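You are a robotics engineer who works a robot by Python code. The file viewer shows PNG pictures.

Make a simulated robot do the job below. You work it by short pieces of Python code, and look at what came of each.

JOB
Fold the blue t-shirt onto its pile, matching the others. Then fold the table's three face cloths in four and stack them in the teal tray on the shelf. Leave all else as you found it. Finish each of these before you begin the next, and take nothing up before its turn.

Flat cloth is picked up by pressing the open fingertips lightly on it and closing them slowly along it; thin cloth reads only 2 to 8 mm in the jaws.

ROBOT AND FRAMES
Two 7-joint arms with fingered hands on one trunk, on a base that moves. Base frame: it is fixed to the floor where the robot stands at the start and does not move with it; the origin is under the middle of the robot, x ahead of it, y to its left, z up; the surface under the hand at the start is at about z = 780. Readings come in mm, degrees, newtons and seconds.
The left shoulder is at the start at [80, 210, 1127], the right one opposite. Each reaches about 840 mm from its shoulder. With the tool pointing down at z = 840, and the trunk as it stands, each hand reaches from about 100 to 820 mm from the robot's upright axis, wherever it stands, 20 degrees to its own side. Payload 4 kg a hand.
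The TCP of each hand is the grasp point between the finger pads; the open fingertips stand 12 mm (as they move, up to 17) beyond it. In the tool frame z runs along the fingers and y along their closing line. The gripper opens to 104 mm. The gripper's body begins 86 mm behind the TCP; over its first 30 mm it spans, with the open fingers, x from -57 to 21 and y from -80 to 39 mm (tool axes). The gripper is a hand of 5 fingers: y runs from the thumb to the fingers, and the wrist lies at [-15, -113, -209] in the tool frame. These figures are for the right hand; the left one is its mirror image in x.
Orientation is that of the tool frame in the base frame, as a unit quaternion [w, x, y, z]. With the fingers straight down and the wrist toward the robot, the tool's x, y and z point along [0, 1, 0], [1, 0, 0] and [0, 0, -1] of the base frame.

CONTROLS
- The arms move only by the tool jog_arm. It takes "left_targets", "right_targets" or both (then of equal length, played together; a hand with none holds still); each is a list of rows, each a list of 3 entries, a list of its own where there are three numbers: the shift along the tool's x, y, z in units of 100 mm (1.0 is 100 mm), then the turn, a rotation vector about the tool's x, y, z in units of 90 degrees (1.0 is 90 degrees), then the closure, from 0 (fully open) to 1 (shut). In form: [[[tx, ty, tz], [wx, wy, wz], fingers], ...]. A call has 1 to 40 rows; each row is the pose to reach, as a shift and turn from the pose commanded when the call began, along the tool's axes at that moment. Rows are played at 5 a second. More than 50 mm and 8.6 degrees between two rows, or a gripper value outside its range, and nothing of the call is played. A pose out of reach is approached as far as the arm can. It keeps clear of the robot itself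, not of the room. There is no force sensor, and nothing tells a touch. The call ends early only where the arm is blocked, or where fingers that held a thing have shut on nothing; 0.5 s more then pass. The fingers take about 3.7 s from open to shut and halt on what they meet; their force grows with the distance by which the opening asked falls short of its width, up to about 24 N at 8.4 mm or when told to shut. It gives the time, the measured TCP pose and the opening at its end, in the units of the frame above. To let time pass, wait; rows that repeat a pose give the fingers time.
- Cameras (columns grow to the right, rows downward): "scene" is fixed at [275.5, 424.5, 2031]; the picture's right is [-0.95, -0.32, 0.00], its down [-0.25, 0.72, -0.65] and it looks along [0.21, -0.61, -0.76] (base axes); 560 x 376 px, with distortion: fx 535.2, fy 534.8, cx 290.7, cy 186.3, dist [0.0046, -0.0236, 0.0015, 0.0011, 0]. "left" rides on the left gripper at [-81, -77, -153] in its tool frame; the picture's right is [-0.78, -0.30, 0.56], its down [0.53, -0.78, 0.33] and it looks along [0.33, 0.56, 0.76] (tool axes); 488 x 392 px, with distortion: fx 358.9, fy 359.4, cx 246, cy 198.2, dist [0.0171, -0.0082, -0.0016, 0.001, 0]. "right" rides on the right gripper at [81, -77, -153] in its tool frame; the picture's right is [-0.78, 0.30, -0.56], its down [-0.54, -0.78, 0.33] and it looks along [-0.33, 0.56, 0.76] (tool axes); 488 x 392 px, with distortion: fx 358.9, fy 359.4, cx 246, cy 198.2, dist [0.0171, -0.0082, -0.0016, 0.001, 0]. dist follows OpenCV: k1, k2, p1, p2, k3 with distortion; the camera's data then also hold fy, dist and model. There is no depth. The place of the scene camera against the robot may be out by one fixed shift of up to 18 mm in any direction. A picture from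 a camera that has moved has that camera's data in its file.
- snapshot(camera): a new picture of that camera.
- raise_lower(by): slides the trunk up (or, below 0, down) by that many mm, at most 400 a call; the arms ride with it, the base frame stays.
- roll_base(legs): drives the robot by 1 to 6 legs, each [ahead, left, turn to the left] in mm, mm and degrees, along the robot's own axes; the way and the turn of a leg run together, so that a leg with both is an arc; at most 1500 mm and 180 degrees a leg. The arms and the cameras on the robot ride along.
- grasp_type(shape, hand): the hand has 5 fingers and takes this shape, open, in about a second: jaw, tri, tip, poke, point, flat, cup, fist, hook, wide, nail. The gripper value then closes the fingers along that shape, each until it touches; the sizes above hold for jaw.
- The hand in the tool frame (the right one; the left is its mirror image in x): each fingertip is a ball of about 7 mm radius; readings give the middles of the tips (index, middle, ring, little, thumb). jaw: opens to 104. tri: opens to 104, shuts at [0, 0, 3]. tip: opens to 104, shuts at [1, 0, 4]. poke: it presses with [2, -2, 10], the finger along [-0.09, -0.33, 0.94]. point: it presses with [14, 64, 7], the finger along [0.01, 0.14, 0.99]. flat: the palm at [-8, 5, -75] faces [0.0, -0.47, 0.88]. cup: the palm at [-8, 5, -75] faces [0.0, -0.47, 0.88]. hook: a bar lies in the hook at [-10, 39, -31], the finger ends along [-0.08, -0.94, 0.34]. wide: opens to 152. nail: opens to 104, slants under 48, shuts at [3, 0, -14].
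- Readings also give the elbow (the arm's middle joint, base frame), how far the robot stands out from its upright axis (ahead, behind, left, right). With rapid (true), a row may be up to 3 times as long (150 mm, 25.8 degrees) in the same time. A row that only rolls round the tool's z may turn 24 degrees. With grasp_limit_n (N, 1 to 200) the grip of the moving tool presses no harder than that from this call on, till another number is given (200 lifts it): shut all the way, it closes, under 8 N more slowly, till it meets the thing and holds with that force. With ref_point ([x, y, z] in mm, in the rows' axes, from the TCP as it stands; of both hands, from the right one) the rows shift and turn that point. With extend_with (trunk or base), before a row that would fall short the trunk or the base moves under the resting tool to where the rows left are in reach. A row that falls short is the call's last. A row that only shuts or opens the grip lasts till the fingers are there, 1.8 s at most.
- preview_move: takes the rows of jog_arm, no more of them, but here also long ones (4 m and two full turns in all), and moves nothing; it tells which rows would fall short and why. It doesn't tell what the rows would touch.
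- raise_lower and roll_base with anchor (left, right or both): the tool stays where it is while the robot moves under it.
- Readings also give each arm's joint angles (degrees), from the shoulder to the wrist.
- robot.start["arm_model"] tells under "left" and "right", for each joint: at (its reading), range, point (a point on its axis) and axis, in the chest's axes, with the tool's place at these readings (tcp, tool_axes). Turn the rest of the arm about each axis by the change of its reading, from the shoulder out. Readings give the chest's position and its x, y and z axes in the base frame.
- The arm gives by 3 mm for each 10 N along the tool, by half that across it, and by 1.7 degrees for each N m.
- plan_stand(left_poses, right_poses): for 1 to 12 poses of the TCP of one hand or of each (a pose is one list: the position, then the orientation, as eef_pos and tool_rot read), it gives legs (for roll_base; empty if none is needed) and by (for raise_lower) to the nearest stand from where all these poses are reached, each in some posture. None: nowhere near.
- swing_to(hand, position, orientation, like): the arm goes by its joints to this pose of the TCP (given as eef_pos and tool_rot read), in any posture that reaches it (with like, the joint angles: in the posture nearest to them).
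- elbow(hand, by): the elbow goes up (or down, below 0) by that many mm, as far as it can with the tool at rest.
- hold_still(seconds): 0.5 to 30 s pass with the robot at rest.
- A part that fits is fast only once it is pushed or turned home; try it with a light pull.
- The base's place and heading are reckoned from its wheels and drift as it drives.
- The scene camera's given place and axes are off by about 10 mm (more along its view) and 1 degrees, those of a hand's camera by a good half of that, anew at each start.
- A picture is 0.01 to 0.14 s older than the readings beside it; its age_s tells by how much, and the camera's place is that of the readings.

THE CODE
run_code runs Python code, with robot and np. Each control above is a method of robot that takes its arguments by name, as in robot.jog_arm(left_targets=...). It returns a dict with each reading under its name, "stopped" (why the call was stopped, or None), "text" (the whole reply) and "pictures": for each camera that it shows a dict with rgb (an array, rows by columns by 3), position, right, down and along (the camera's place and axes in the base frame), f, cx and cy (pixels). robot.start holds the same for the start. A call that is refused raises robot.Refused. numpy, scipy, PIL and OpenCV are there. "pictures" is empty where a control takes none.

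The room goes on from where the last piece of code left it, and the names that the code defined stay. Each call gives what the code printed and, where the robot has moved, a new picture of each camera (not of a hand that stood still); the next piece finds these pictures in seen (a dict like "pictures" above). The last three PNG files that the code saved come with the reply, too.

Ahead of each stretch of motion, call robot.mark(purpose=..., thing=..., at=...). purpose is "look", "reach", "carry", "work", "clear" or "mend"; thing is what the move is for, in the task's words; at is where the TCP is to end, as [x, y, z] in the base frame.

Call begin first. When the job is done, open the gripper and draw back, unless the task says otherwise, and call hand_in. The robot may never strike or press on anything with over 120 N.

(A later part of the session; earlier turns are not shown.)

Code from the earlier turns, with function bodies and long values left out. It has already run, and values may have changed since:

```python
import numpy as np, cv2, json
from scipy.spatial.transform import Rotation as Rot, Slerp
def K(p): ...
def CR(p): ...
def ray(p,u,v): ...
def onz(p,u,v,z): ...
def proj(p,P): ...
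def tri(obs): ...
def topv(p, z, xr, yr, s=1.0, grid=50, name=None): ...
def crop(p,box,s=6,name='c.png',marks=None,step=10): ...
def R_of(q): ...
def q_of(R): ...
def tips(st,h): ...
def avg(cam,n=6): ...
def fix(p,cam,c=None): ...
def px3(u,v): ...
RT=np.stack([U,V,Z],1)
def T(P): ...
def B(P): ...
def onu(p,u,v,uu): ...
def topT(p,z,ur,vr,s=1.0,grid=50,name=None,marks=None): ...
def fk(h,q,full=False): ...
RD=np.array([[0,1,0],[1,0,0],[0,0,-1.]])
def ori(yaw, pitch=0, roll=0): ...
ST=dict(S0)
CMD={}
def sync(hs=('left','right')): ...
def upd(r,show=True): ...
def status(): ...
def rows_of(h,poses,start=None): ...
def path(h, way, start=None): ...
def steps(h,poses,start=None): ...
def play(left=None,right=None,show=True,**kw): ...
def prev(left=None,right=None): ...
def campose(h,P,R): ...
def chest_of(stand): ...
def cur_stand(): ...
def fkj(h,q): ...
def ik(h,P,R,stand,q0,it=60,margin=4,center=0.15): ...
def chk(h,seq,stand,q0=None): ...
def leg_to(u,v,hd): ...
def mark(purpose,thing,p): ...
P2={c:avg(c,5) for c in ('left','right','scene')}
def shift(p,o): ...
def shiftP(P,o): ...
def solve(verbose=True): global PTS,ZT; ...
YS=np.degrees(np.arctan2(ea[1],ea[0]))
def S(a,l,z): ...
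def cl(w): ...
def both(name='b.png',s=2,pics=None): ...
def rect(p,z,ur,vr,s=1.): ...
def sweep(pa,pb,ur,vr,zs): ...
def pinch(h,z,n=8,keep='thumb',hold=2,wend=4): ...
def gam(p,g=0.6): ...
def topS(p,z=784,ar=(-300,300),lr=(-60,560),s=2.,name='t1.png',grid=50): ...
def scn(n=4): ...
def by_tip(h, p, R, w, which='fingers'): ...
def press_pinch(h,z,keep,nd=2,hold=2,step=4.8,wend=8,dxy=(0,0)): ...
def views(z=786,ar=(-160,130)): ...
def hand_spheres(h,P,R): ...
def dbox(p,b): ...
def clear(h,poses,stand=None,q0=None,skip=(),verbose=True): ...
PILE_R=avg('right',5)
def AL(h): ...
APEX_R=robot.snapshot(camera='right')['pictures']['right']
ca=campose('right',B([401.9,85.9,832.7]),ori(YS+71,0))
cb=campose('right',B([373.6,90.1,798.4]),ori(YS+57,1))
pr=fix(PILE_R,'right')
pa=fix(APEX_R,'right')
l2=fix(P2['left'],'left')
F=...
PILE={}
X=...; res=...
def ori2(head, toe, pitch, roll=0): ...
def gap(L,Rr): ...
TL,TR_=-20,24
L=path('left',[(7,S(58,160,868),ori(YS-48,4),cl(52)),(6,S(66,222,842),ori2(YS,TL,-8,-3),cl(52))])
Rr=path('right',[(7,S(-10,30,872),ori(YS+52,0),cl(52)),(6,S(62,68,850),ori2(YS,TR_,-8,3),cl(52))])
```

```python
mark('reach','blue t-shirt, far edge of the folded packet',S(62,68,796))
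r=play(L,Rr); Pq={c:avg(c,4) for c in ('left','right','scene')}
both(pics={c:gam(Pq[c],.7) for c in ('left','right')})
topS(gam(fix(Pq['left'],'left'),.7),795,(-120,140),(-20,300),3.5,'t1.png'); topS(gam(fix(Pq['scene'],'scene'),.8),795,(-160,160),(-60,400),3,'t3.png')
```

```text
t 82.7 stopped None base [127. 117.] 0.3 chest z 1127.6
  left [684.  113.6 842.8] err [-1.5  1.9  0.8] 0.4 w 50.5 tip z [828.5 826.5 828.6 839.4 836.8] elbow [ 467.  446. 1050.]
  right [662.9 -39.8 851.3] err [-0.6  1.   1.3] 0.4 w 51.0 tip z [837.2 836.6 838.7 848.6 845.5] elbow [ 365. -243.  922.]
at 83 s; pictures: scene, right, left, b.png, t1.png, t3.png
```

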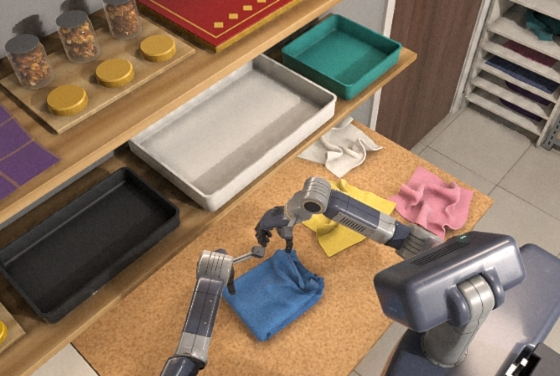

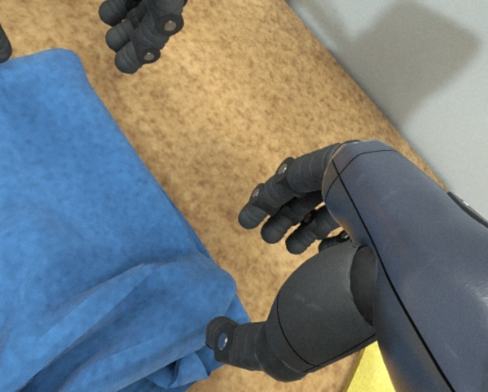

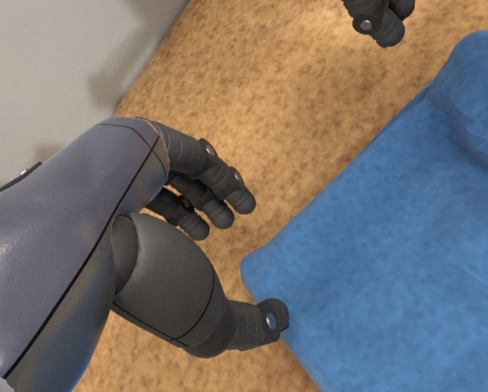

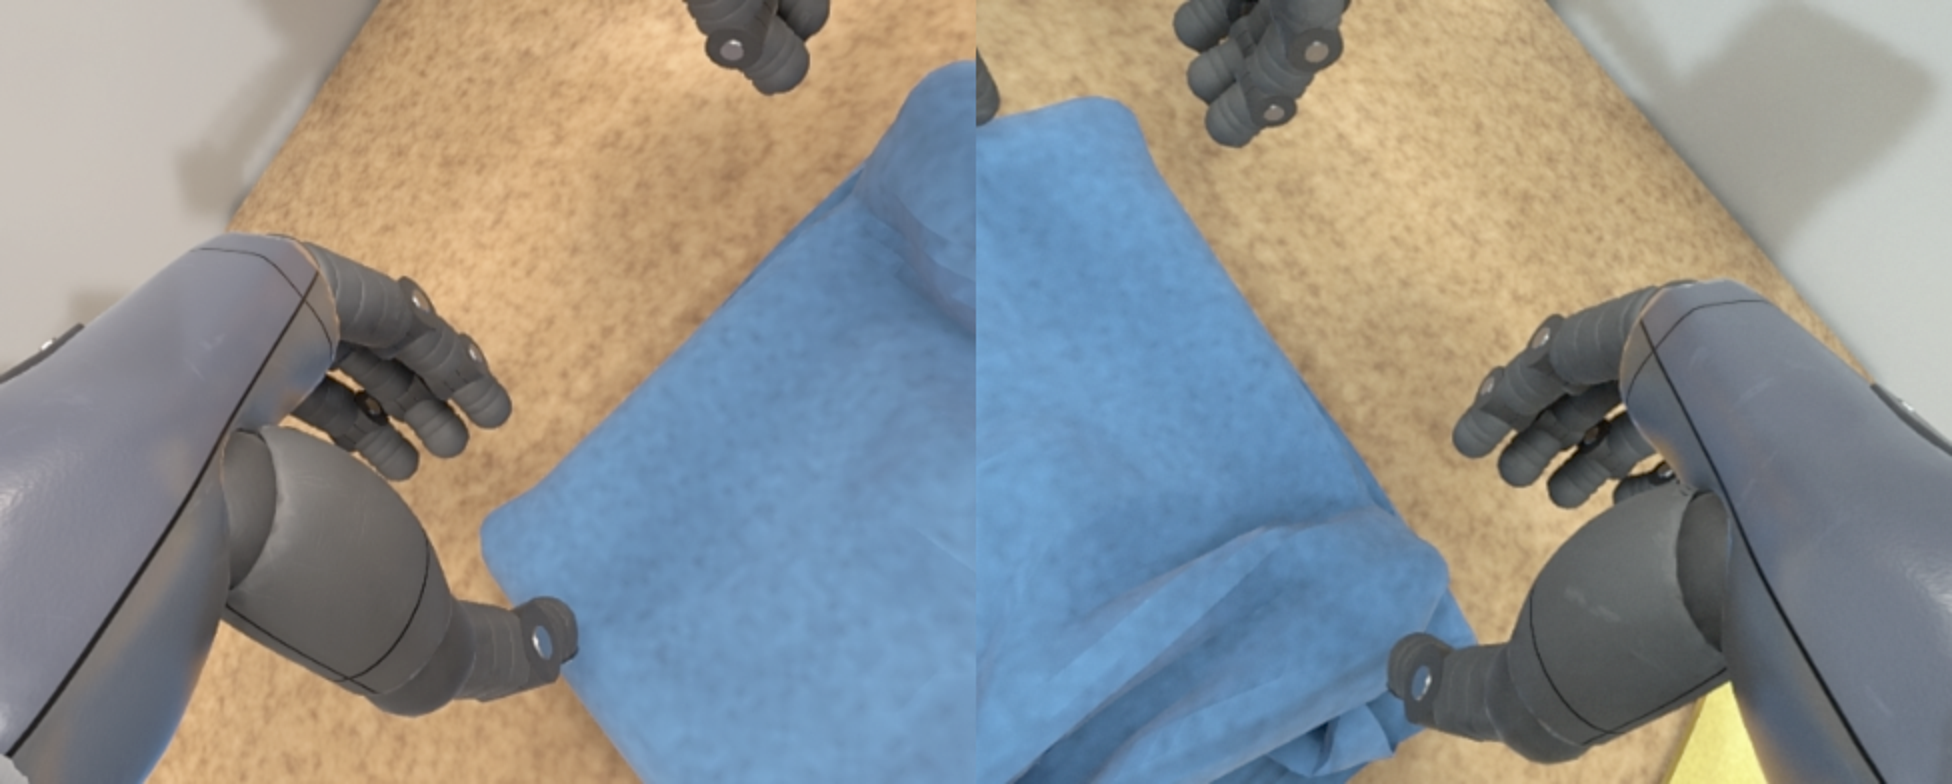

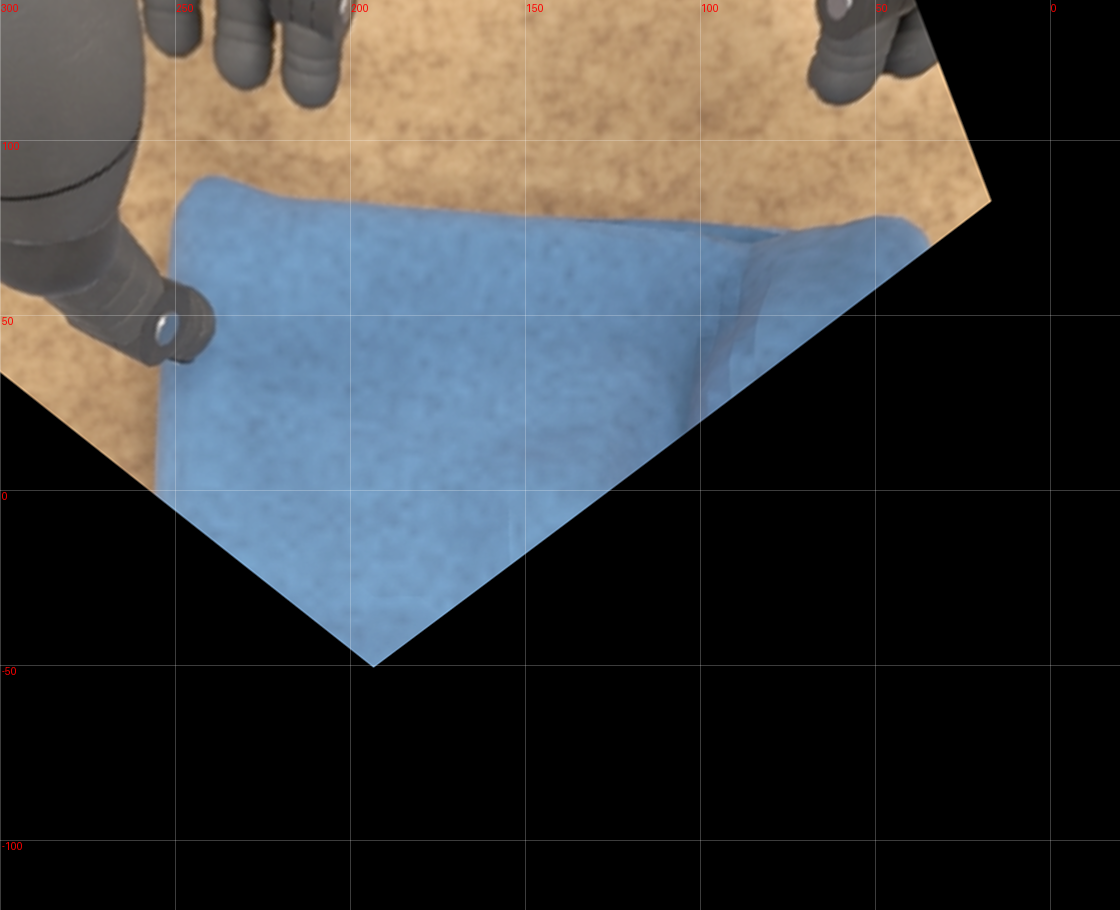

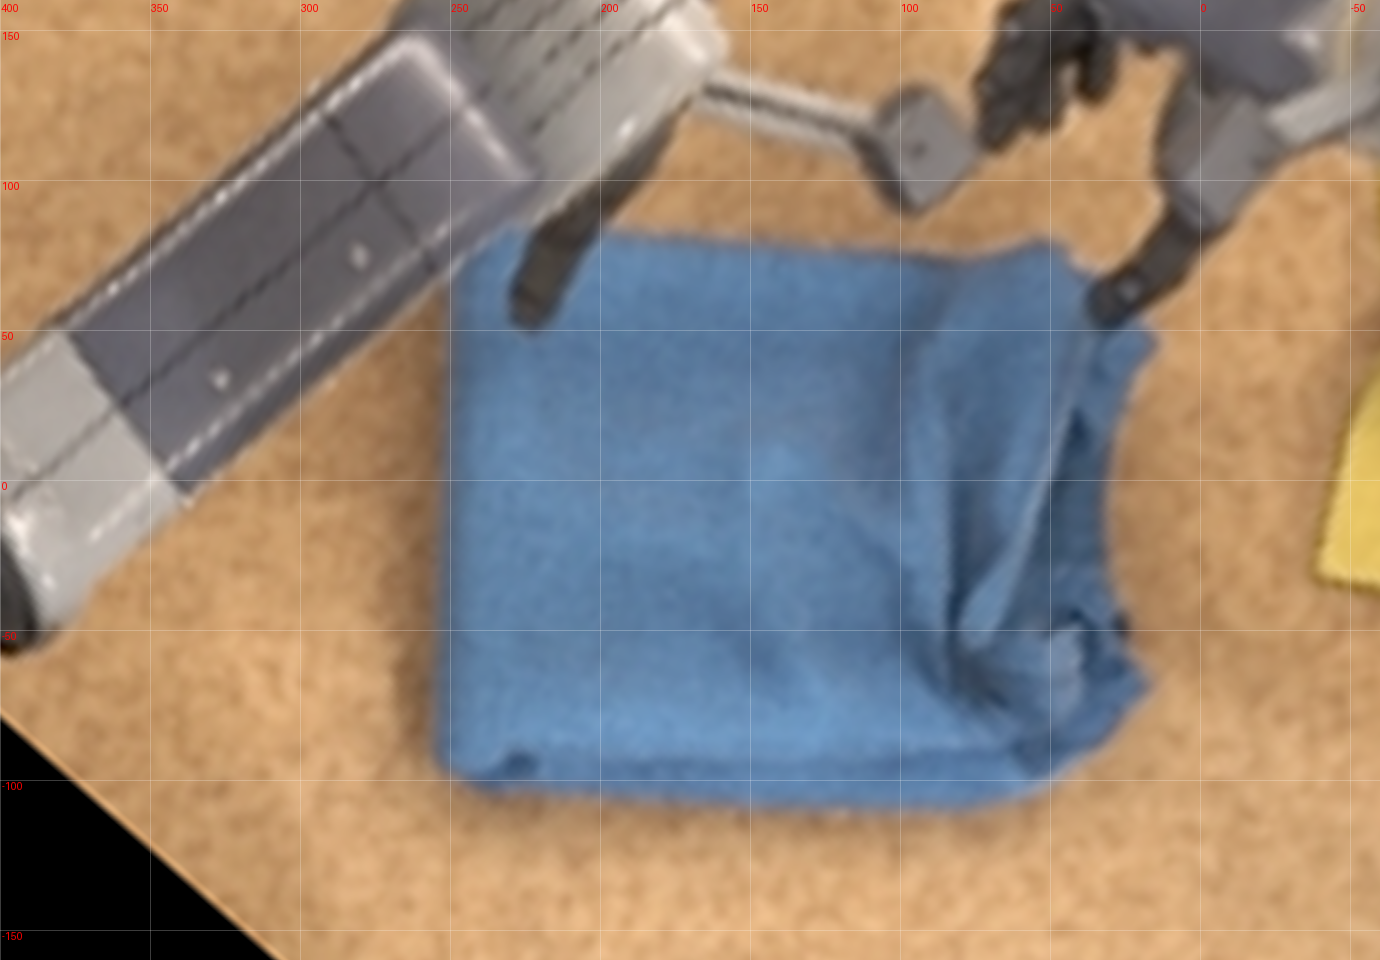

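```python
def loc_tips(h,w):
    s=1 if h=='right' else -1; y=w/2+7
    return np.array([[6*s,y,4],[-11*s,y,4],[-27*s,y,0],[0,-y,3.]])
def scoop_pose(h,thumb_uv,R,w,zf):
    t=T(loc_tips(h,w)@R.T); P=np.zeros(3); P[:2]=np.array(thumb_uv)[:2]-t[3,:2]; P[2]=zf+7-t[:3,2].min()
    return P, P[2]+t[3,2]-7
def scoop(h,thumb_uv,head,toe,roll,w0,p0,p1,zf,drift=(0,0)):
    R=ori2(head,toe,p0,roll); P,zt=scoop_pose(h,thumb_uv,R,w0,zf); print(h,'start',P.round(1),'thumb z',round(zt,1))
    down=path(h,[(3,P+[0,0,22],R,cl(w0)),(4,P,R,cl(w0))]); cls=[]
    m=int(w0//4.6)
    for i in range(1,m+1):
        w=w0*(1-i/m); R=ori2(head,toe,p0+(p1-p0)*min(1,i/(m-2)),roll); P,zt=scoop_pose(h,np.array(thumb_uv)[:2]+np.array(drift)*i/m,R,max(w,12),zf); cls.append((B(P),R,cl(w) if i<m else 1.0))
    print(h,'end',P.round(1),'thumb z',round(zt,1))
    return down,cls+[cls[-1]]*2
dL,cL=scoop('left',S(40,227,0),YS+2,TL,-3,43,-10,-18,780)
dR,cR=scoop('right',S(33,64,0),YS+2,TR_,3,43,-13,-22,780)
print(gap(dL+cL,dR+cR)); clear('left',dL+cL); clear('right',dR+cR)
r=play(dL,dR)
Pq={c:avg(c,3) for c in ('left','right')}; both(pics={c:gam(Pq[c],.7) for c in ('left','right')});
```

```text
left start [686.3 108.  796.3] thumb z 790.5
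left end [672.4 114.4 796. ] thumb z 789.7
right start [661.2 -32.1 797.7] thumb z 793.0
right end [646.8 -37.2 797.1] thumb z 791.5
(6, 2, 10, 10)
left ik err 0.0 {'shelf': (35, 0, 9), 'table': (10, 13, 0)} q [ 15.  66. -77.  67.  61. -70.  28.]
right ik err 0.0 {'shelf': (39, 0, 9), 'table': (8, 13, 0)} q [ 43.  64. -81.  80.  69. -73.  19.]
t 84.4 stopped None base [127. 117.] 0.3 chest z 1127.8
  left [684.9 109.1 797.2] err [-1.4  1.1  0.9] 0.4 w 43.0 tip z [782.9 781.  780.6 792.7 791.9] elbow [ 465.  435. 1032.]
  right [660.3 -31.3 798.4] err [-0.9  0.8  0.7] 0.2 w 42.3 tip z [783.3 781.4 782.4 791.  793.8] elbow [ 359. -234.  912.]
at 84 s; pictures: scene, right, left, b.png
```

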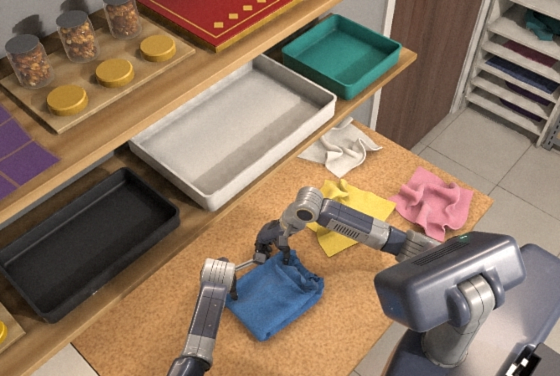

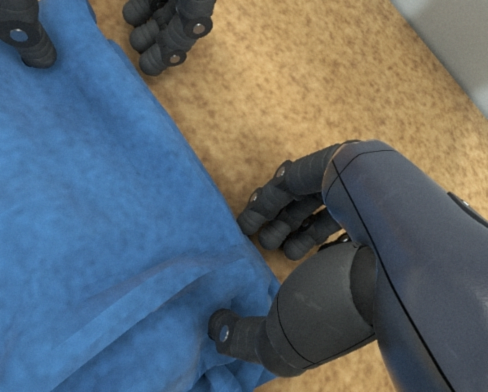

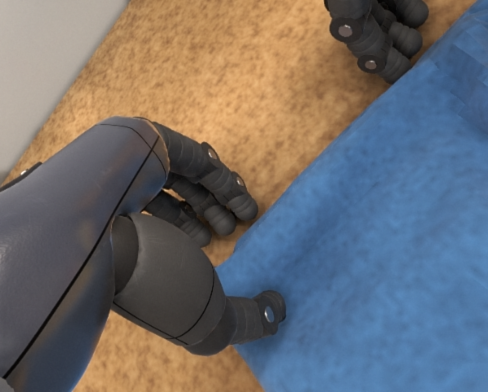

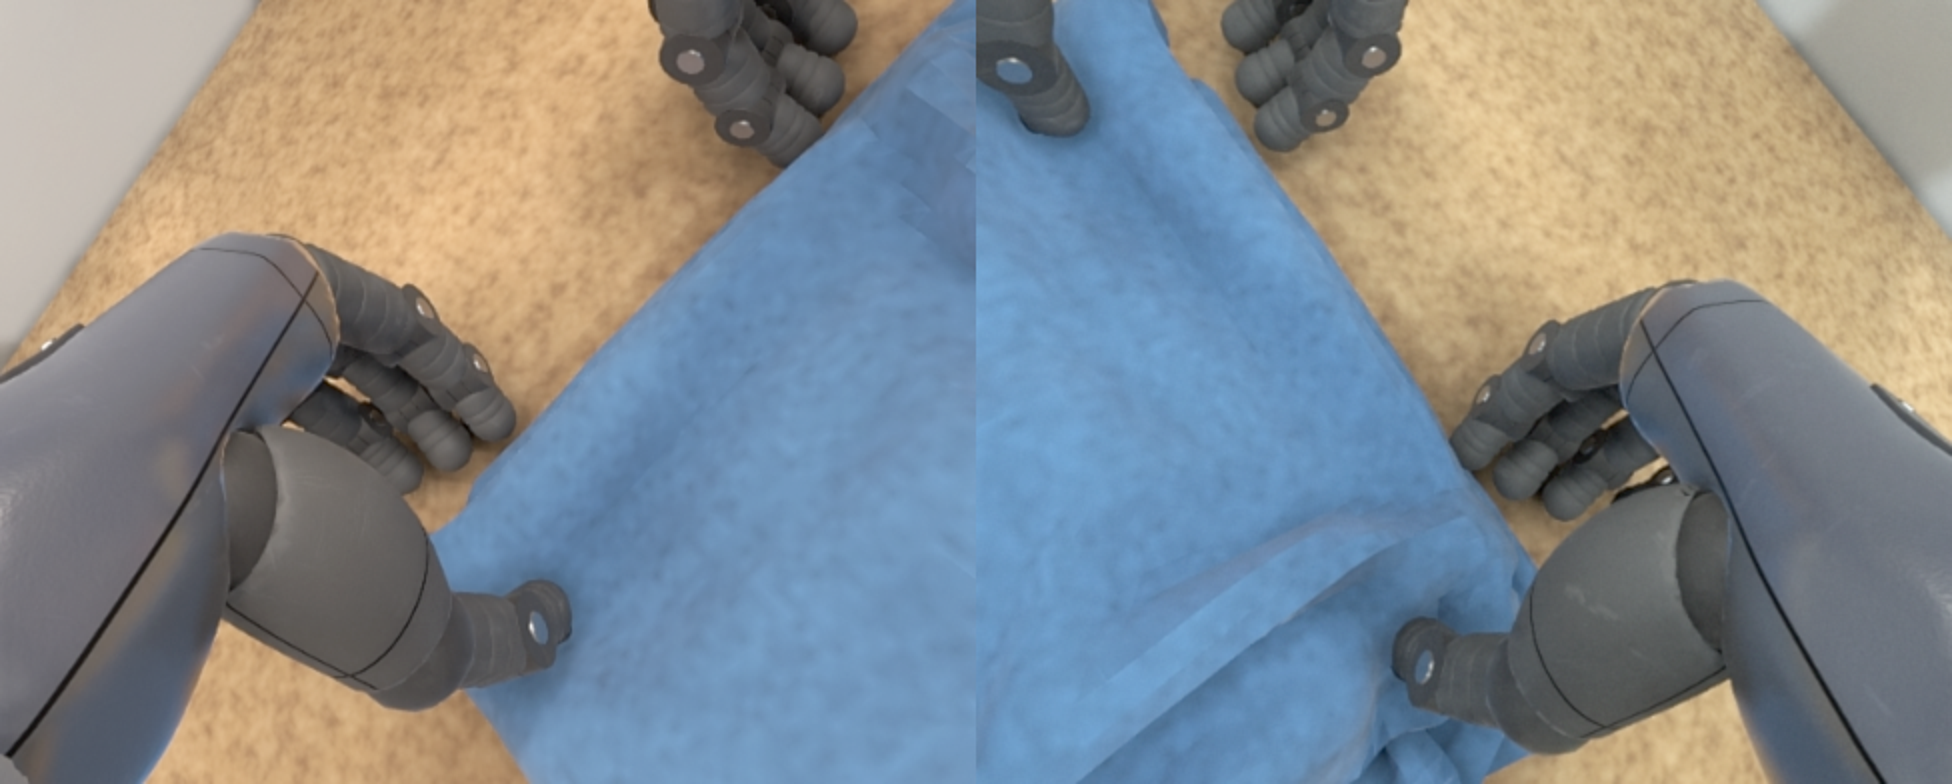

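```python
dL,cL=scoop('left',S(40,227,0),YS+2,TL,-3,43,-9,-17,778.3)
dR,cR=scoop('right',S(33,64,0),YS+2,TR_,3,43,-12,-21,778.3)
r=play(dL[-1:]+cL,dR[-1:]+cR); print(ST['left_fingertips'],ST['right_fingertips'])
Pq={c:avg(c,3) for c in ('left','right','scene')}; both(pics={c:gam(Pq[c],.7) for c in ('left','right')}); crop(gam(Pq['scene'],.8),(190,200,350,350),7,'c3.png');
```

```text
left start [686.3 108.  794.1] thumb z 787.8
left end [672.4 114.4 794.1] thumb z 787.6
right start [661.3 -32.1 795.5] thumb z 790.4
right end [646.8 -37.2 795.1] thumb z 789.3
t 87.8 stopped None base [127. 117.] 0.3 chest z 1127.8
  left [671.5 115.3 796.4] err [-1.   0.9  2.3] 0.4 w 9.4 tip z [783.3 781.  783.3 792.4 791.2] elbow [ 468.  431. 1033.]
  right [647.3 -36.  797.6] err [0.4 1.2 2.5] 0.4 w 8.2 tip z [783.8 781.4 782.9 790.7 792.8] elbow [ 370. -234.  920.]
[[-7.0, 15.1, 3.4], [11.1, 13.4, 3.5], [27.8, 8.6, -0.1], [43.0, 8.7, -11.9], [-3.5, -1.9, -0.9]] [[6.0, 14.1, 3.9], [-11.1, 11.1, 4.0], [-27.5, 6.9, 0.5], [-43.0, 9.2, -11.7], [2.2, -5.1, -0.3]]
at 88 s; pictures: scene, right, left, b.png, c3.png
```

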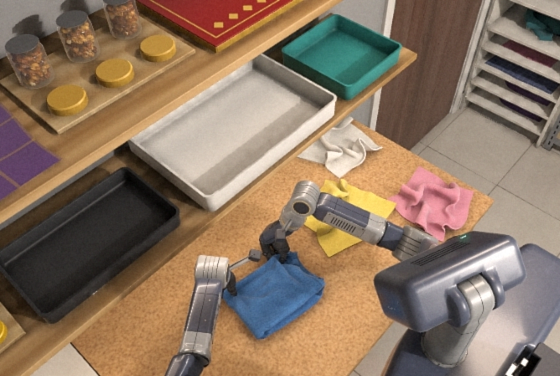

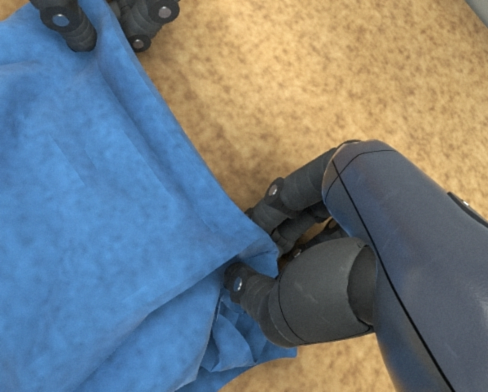

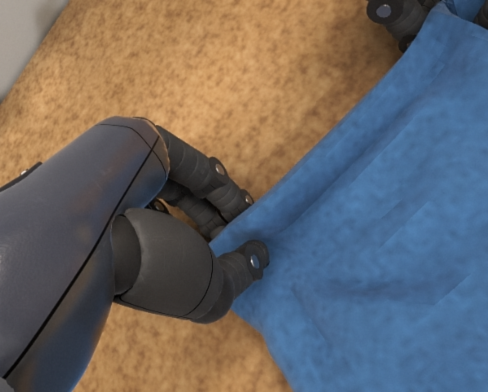

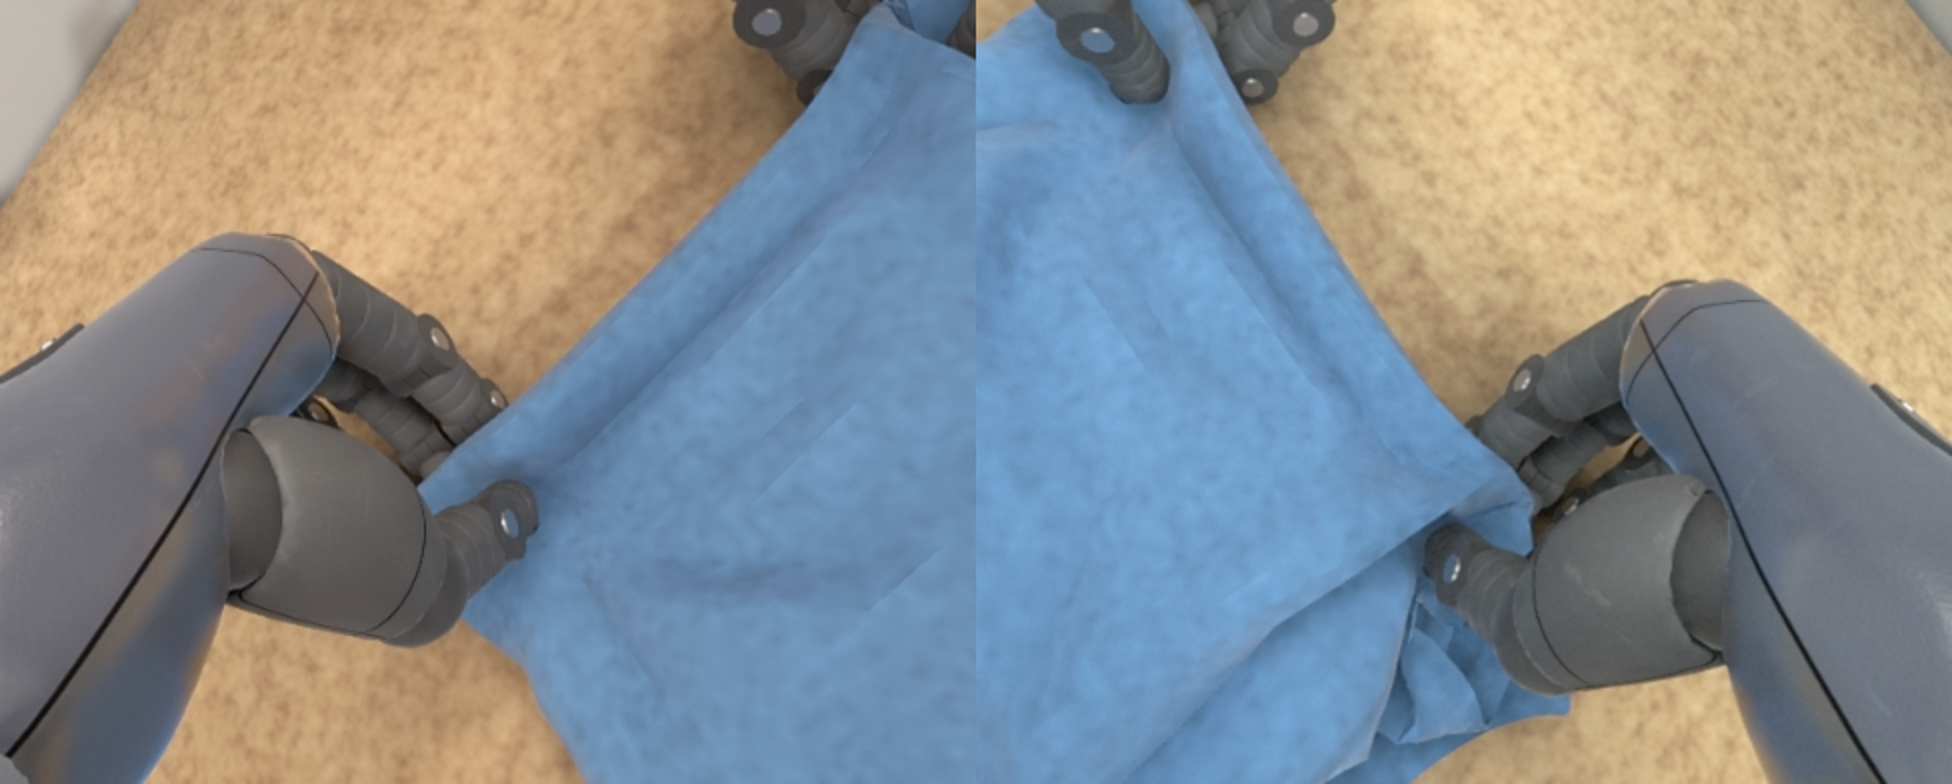

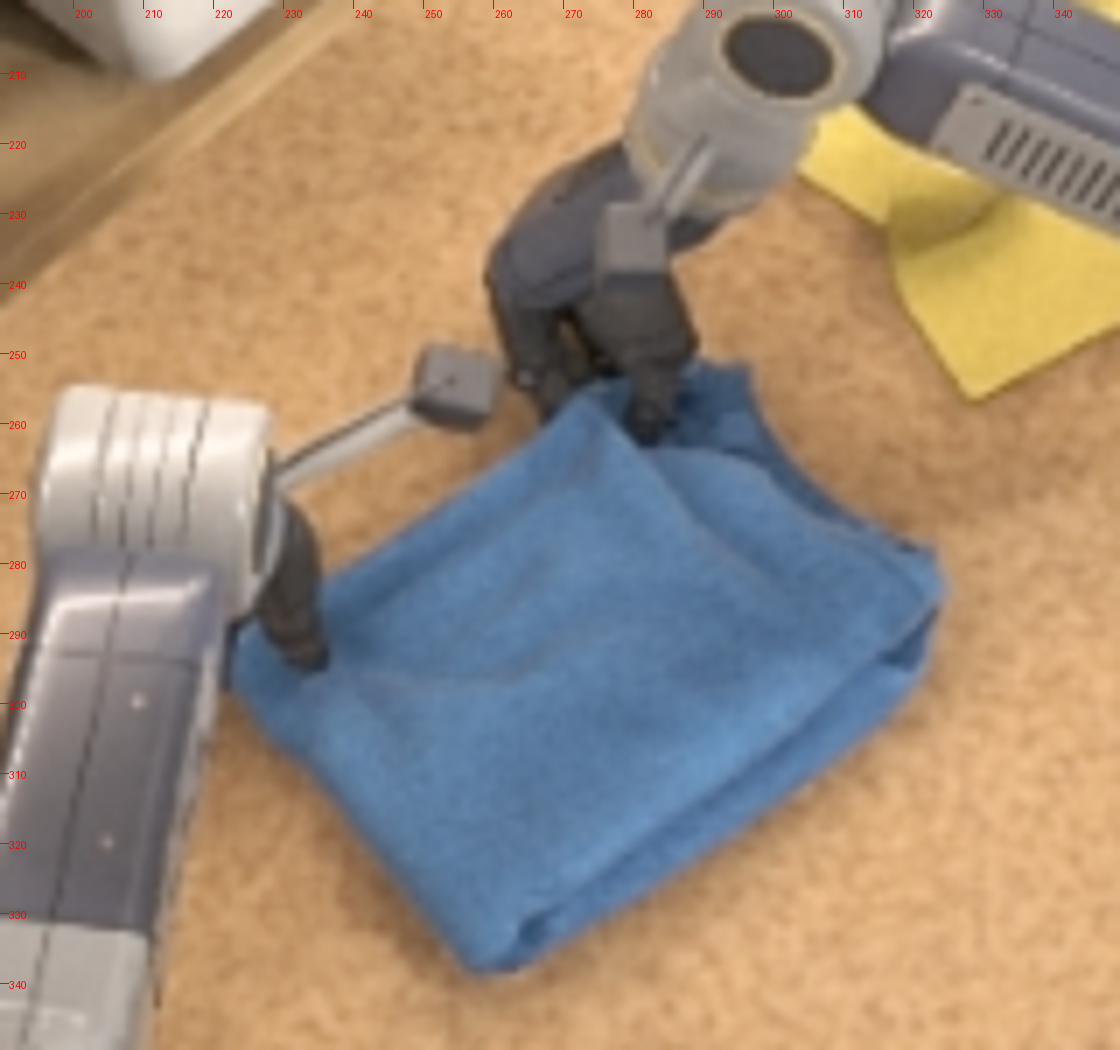

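```python
pl,pr_=T(CMD['left'][0]),T(CMD['right'][0]); M0=(pl+pr_)/2; D0=(pl-pr_)/2; D0[2]=0
def pair(way):
    # way: (rows, mid point, change of heading, pitch)
    wl=[];wr=[]
    for n,m,dh,pit in way:
        d=Rot.from_euler('z',dh,degrees=True).apply(D0)
        wl.append((n,np.array(m)+d,ori2(YS+2+dh,TL,pit,-3),1)); wr.append((n,np.array(m)-d,ori2(YS+2+dh,TR_,pit,3),1))
    return path('left',wl),path('right',wr)
L,Rr=pair([(6,M0+[-18,2,75],0,-8)])
print(M0,D0,gap(L,Rr)); clear('left',L); clear('right',Rr)
mark('carry','blue t-shirt, onto its pile',[640,675,840])
r=play(L,Rr)
Pq={c:avg(c,3) for c in ('left','right','scene')}; both(pics={c:gam(Pq[c],.7) for c in ('left','right')}); crop(gam(Pq['scene'],.8),(190,200,350,350),7,'c3.png');
```

```text
[659.63866915  38.59693353 794.60379837] [12.80886826 75.82807067  0.        ] (18, 0, 10, 10)
left ik err 0.0 {'shelf': (20, 4, 9), 'table': (16, 0, 0)} q [ 22.  74. -81.  86.  59. -70.  40.]
right ik err 0.0 {'shelf': (41, 4, 9), 'table': (15, 0, 0)} q [ 50.  63. -75. 101.  57. -78.  26.]
t 89.6 stopped None base [127. 118.] 0.3 chest z 1127.3
  left [653.2 117.2 870.5] err [-1.3  0.8  0.9] 0.3 w 6.8 tip z [859.  856.6 860.2 870.1 863.6] elbow [ 463.  461. 1063.]
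  right [628.2 -34.3 870.4] err [-0.7  0.9  0.8] 0.1 w 4.8 tip z [857.3 855.7 860.  870.4 862.8] elbow [ 355. -250.  920.]
at 90 s; pictures: scene, right, left, b.png, c3.png
```

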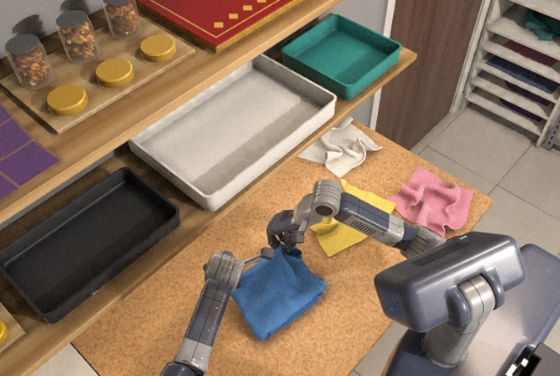

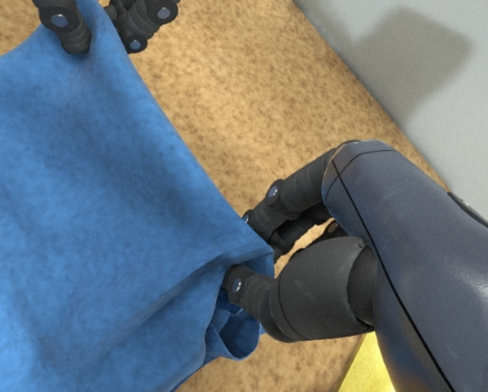

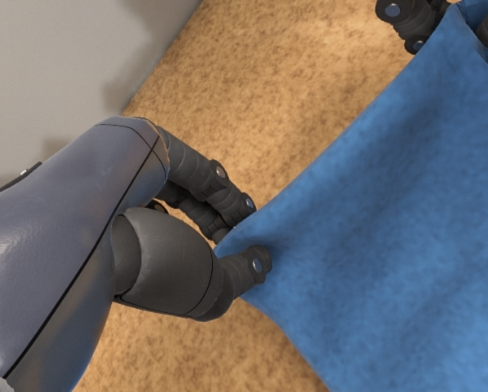

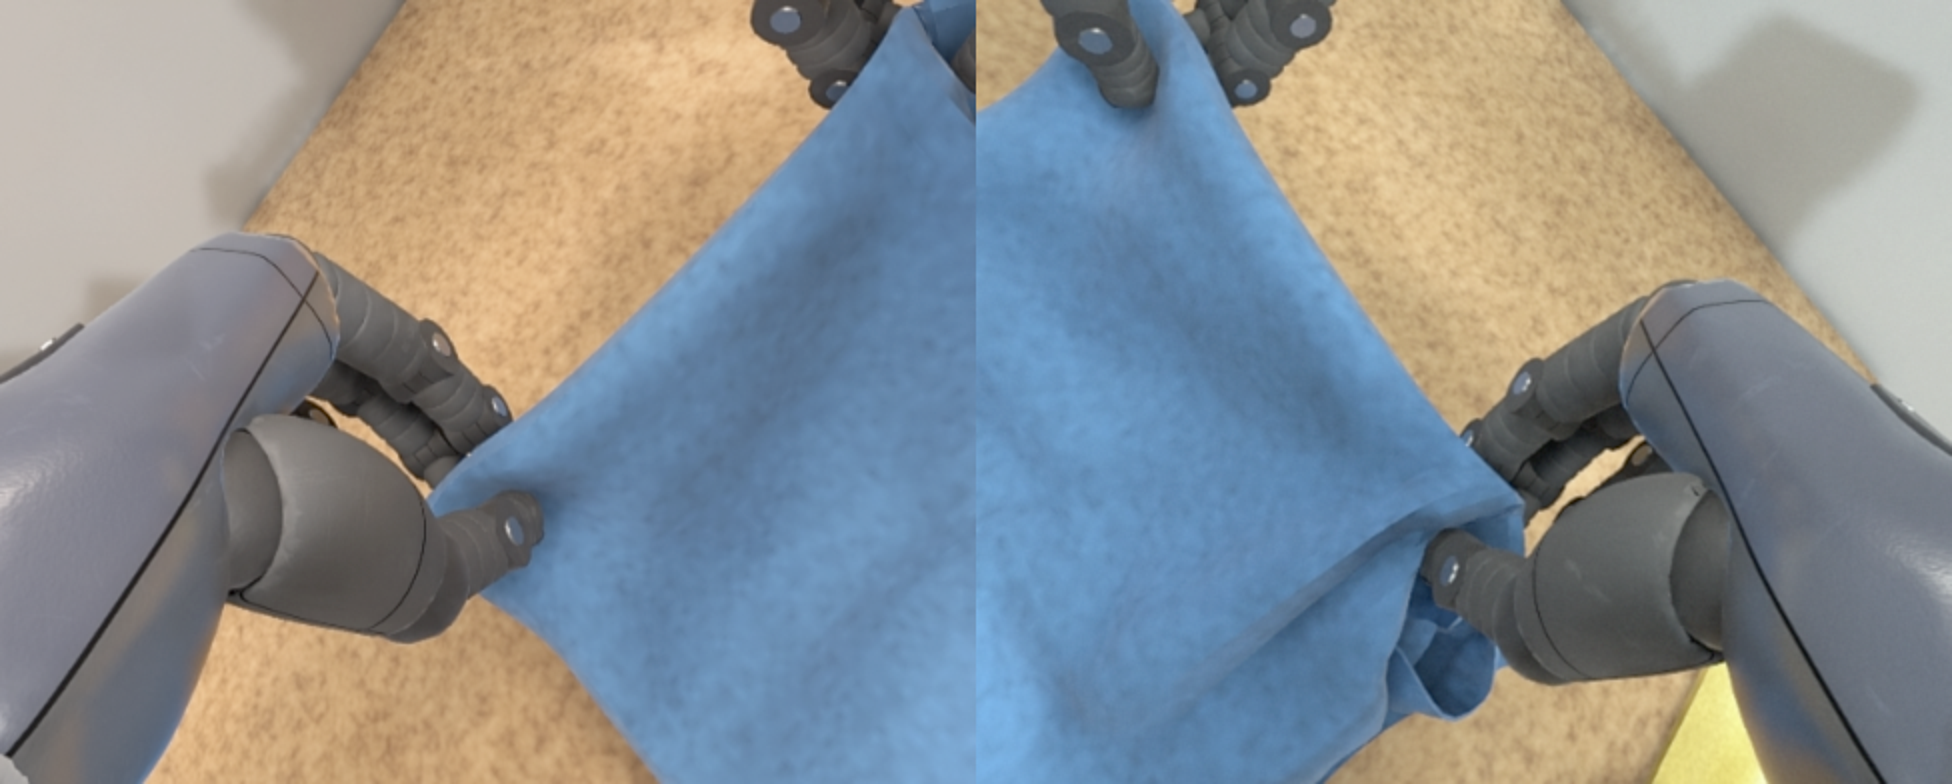

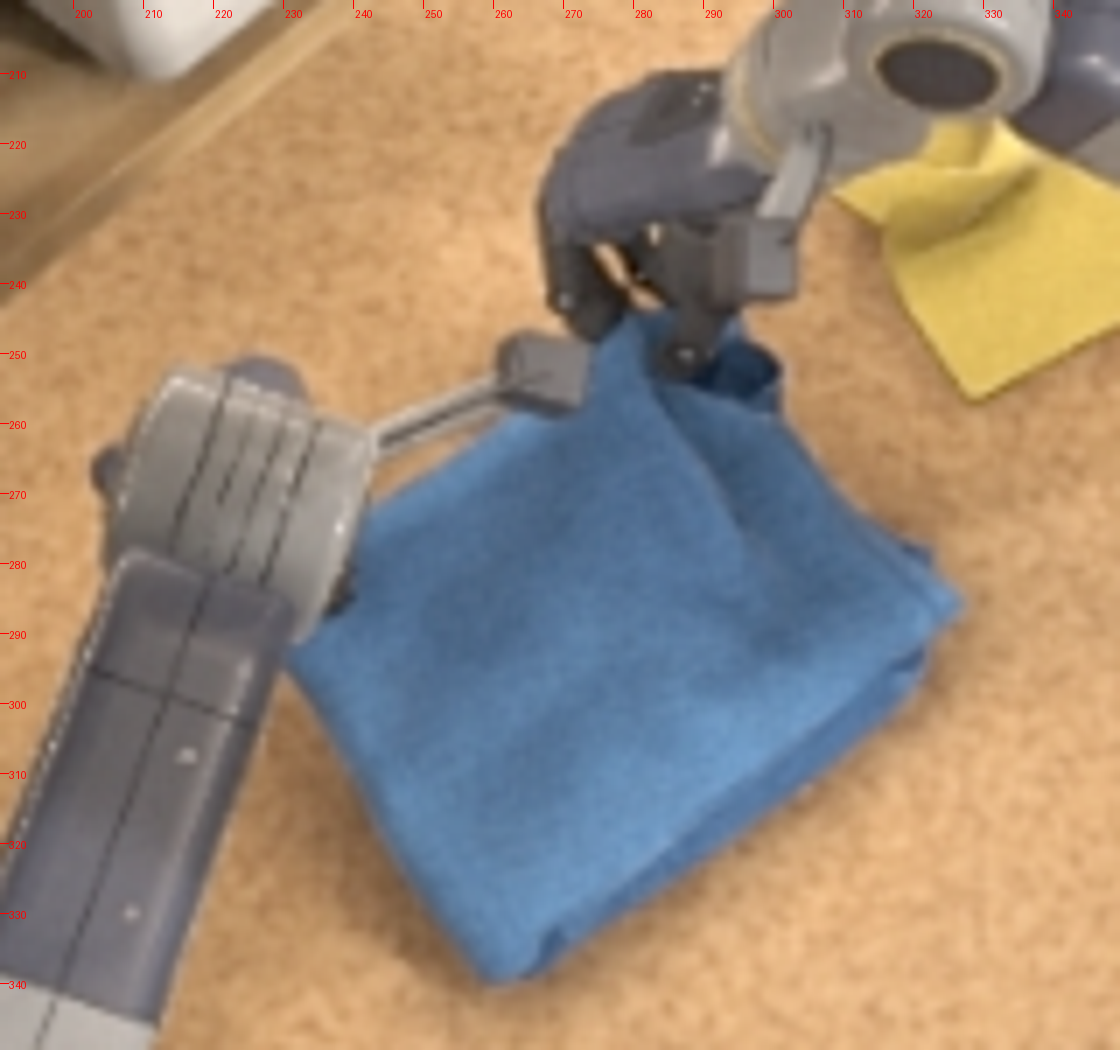

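```python
outl=B(np.array([S(a,l,783) for a,l in [(45,12),(58,22),(68,30),(72,60),(74,100),(77,150),(80,200),(82,240),(0,27),(-68,14)]]))
crop(gam(Pq['right'],.7),(100,150,400,392),4,'c1.png',proj(fix(Pq['right'],'right'),outl))
crop(gam(Pq['scene'],.8),(190,200,350,350),7,'c3.png',proj(fix(Pq['scene'],'scene'),outl))
crop(gam(Pq['left'],.7),(150,0,488,392),3,'c2.png',proj(fix(Pq['left'],'left'),outl)); print(ST['left_fingertips'],ST['right_fingertips'])
```

```text
[[-6.1, 13.5, 3.7], [10.8, 11.0, 4.7], [28.0, 5.0, 0.0], [43.2, 8.2, -11.9], [-2.6, -4.2, 0.6]] [[5.8, 12.7, 5.4], [-10.8, 10.8, 5.5], [-28.8, 4.3, 0.0], [-42.3, 5.7, -12.1], [2.3, -4.6, 1.3]]
at 90 s; pictures: c1.png, c3.png, c2.png
```

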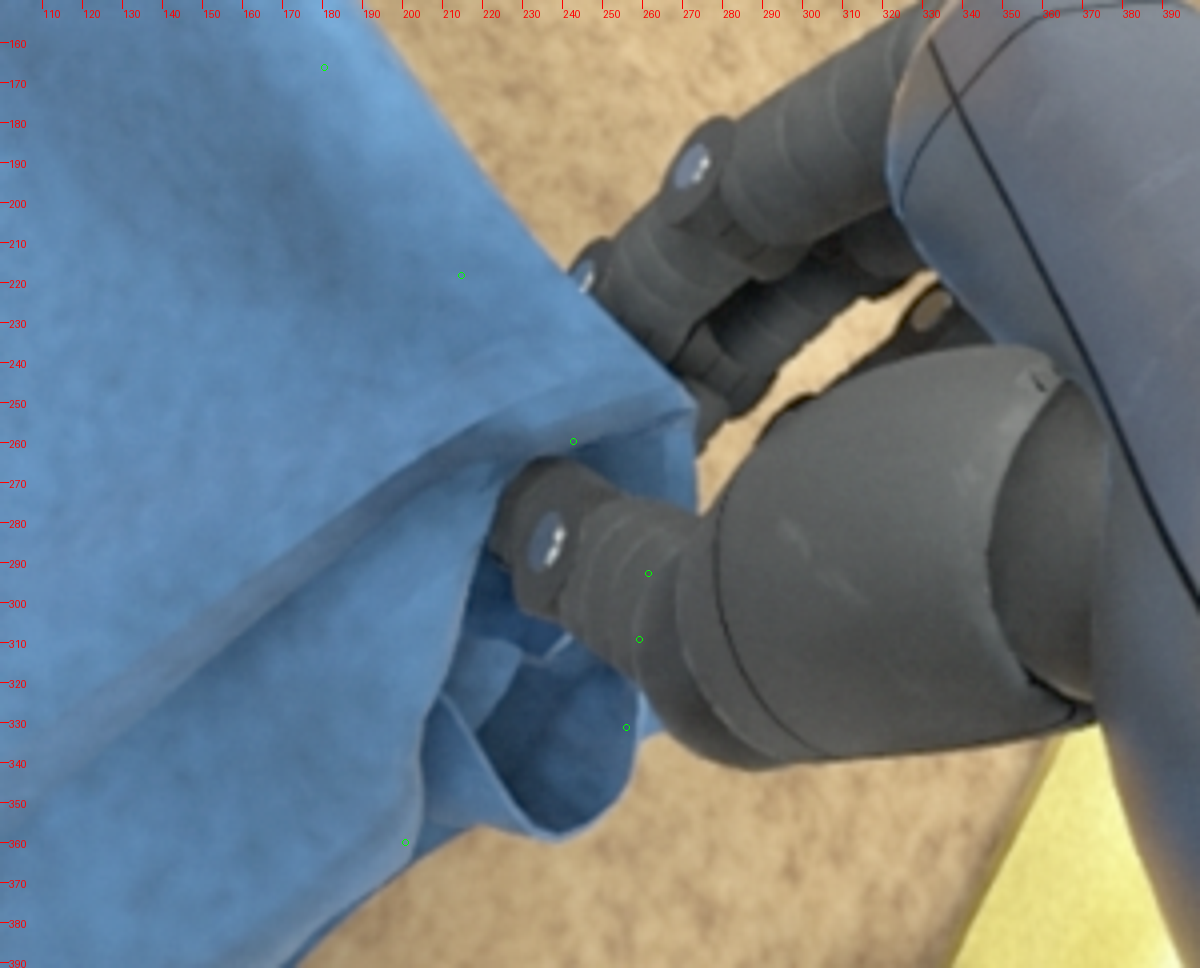

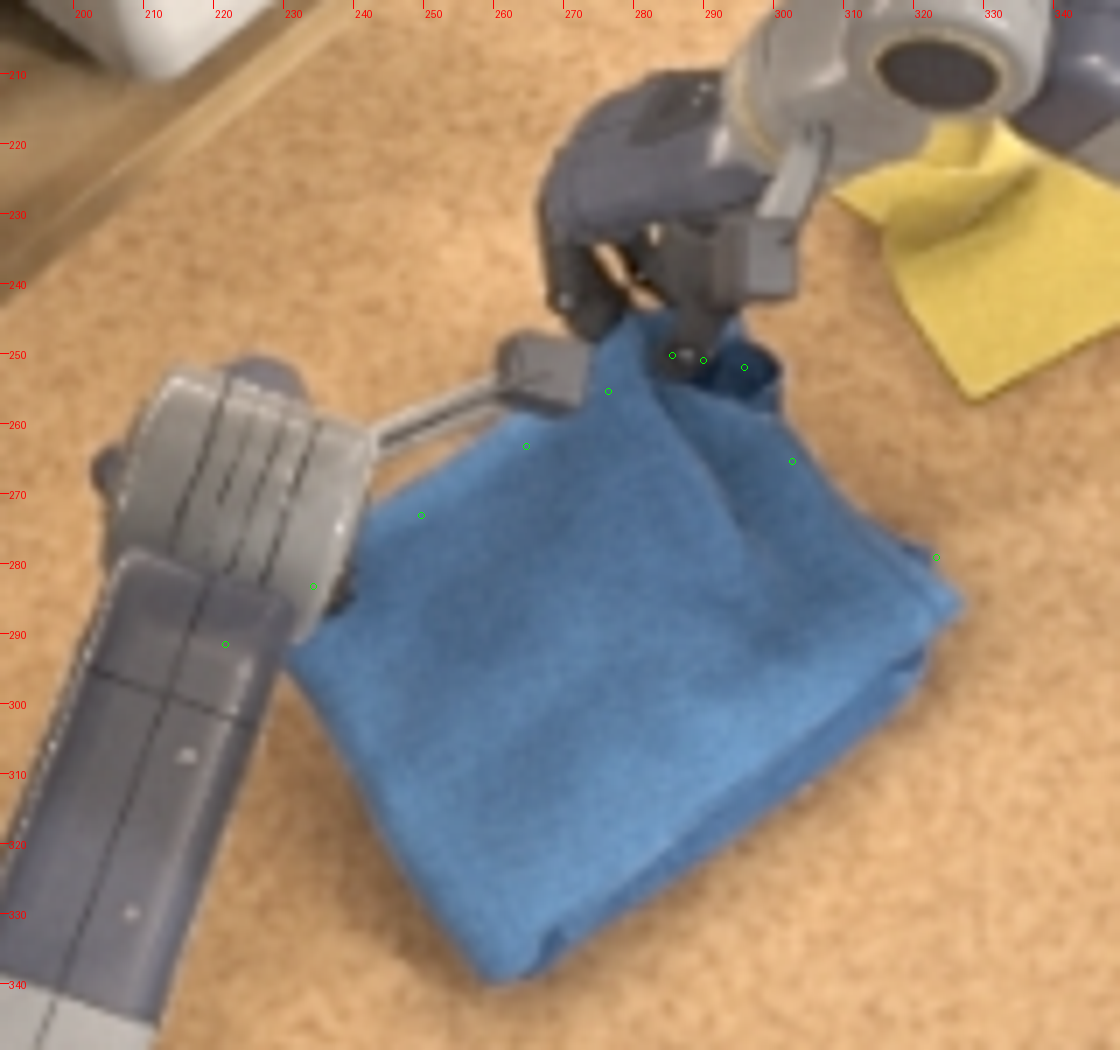

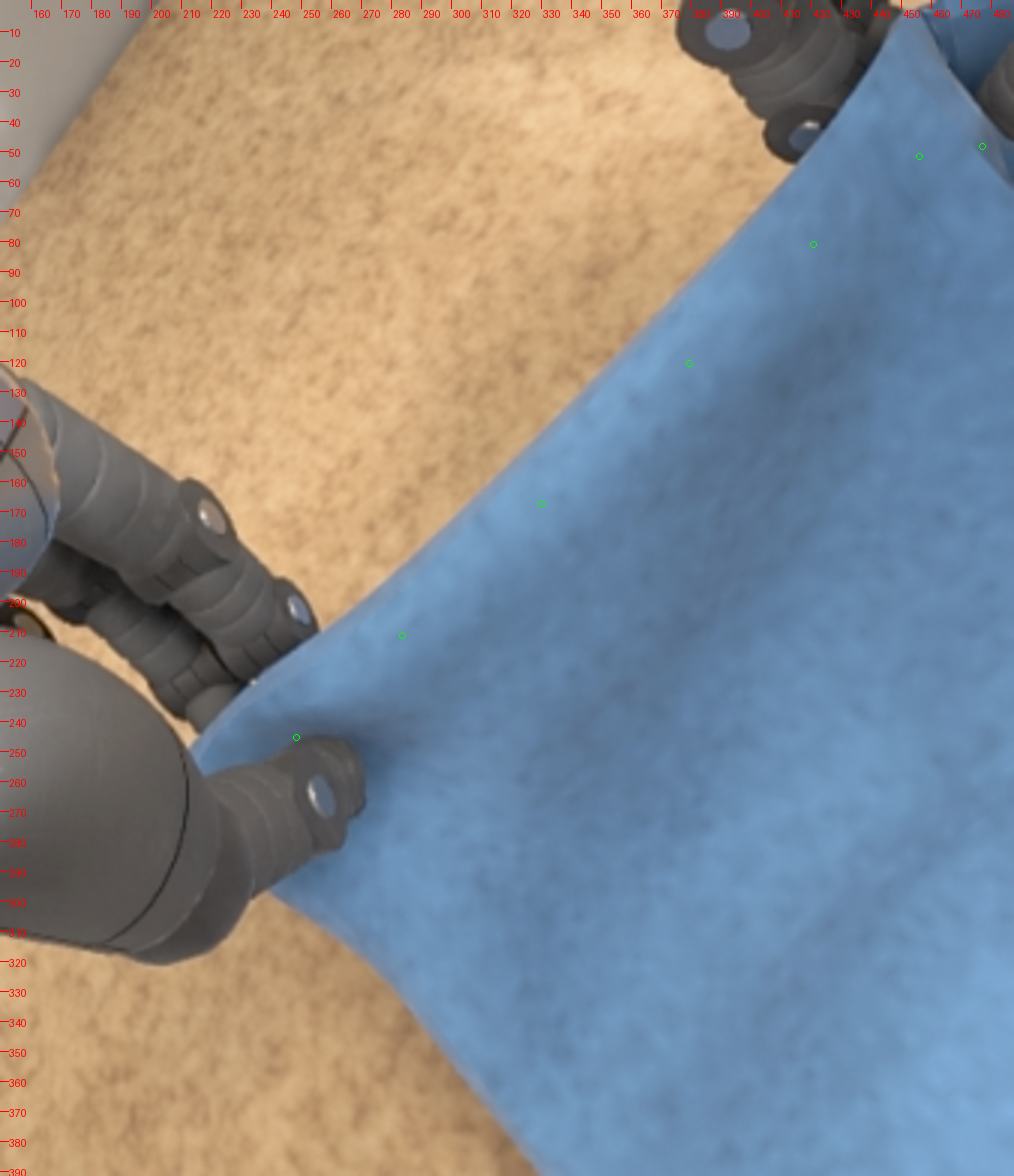

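```python
L,Rr=pair([(5,M0+[-62,8,118],0,4)])
clear('left',L); clear('right',Rr)
r=play(L,Rr)
Pq={c:avg(c,3) for c in ('left','right','scene')}; both(pics={c:gam(Pq[c],.7) for c in ('left','right')}); crop(gam(Pq['scene'],.8),(190,200,350,350),7,'c3.png',proj(fix(Pq['scene'],'scene'),outl));
```

```text
left ik err 0.0 {'shelf': (30, 0, 9)} q [ 29.  77. -84. 107.  47. -72.  54.]
right ik err 0.1 {'shelf': (57, 0, 9)} q [ 58.  61. -77. 120.  47. -79.  34.]
t 91.4 stopped None base [127. 117.] 0.3 chest z 1128.0
  left [609.6 123.5 913. ] err [-0.9  1.   0.4] 0.2 w 6.8 tip z [903.6 902.  905.7 917.4 905.1] elbow [ 447.  491. 1073.]
  right [584.2 -27.8 913.3] err [-0.6  1.4  0.7] 0.3 w 4.8 tip z [902.1 901.6 906.2 918.2 904.7] elbow [ 325. -252.  903.]
at 92 s; pictures: scene, right, left, b.png, c3.png
```

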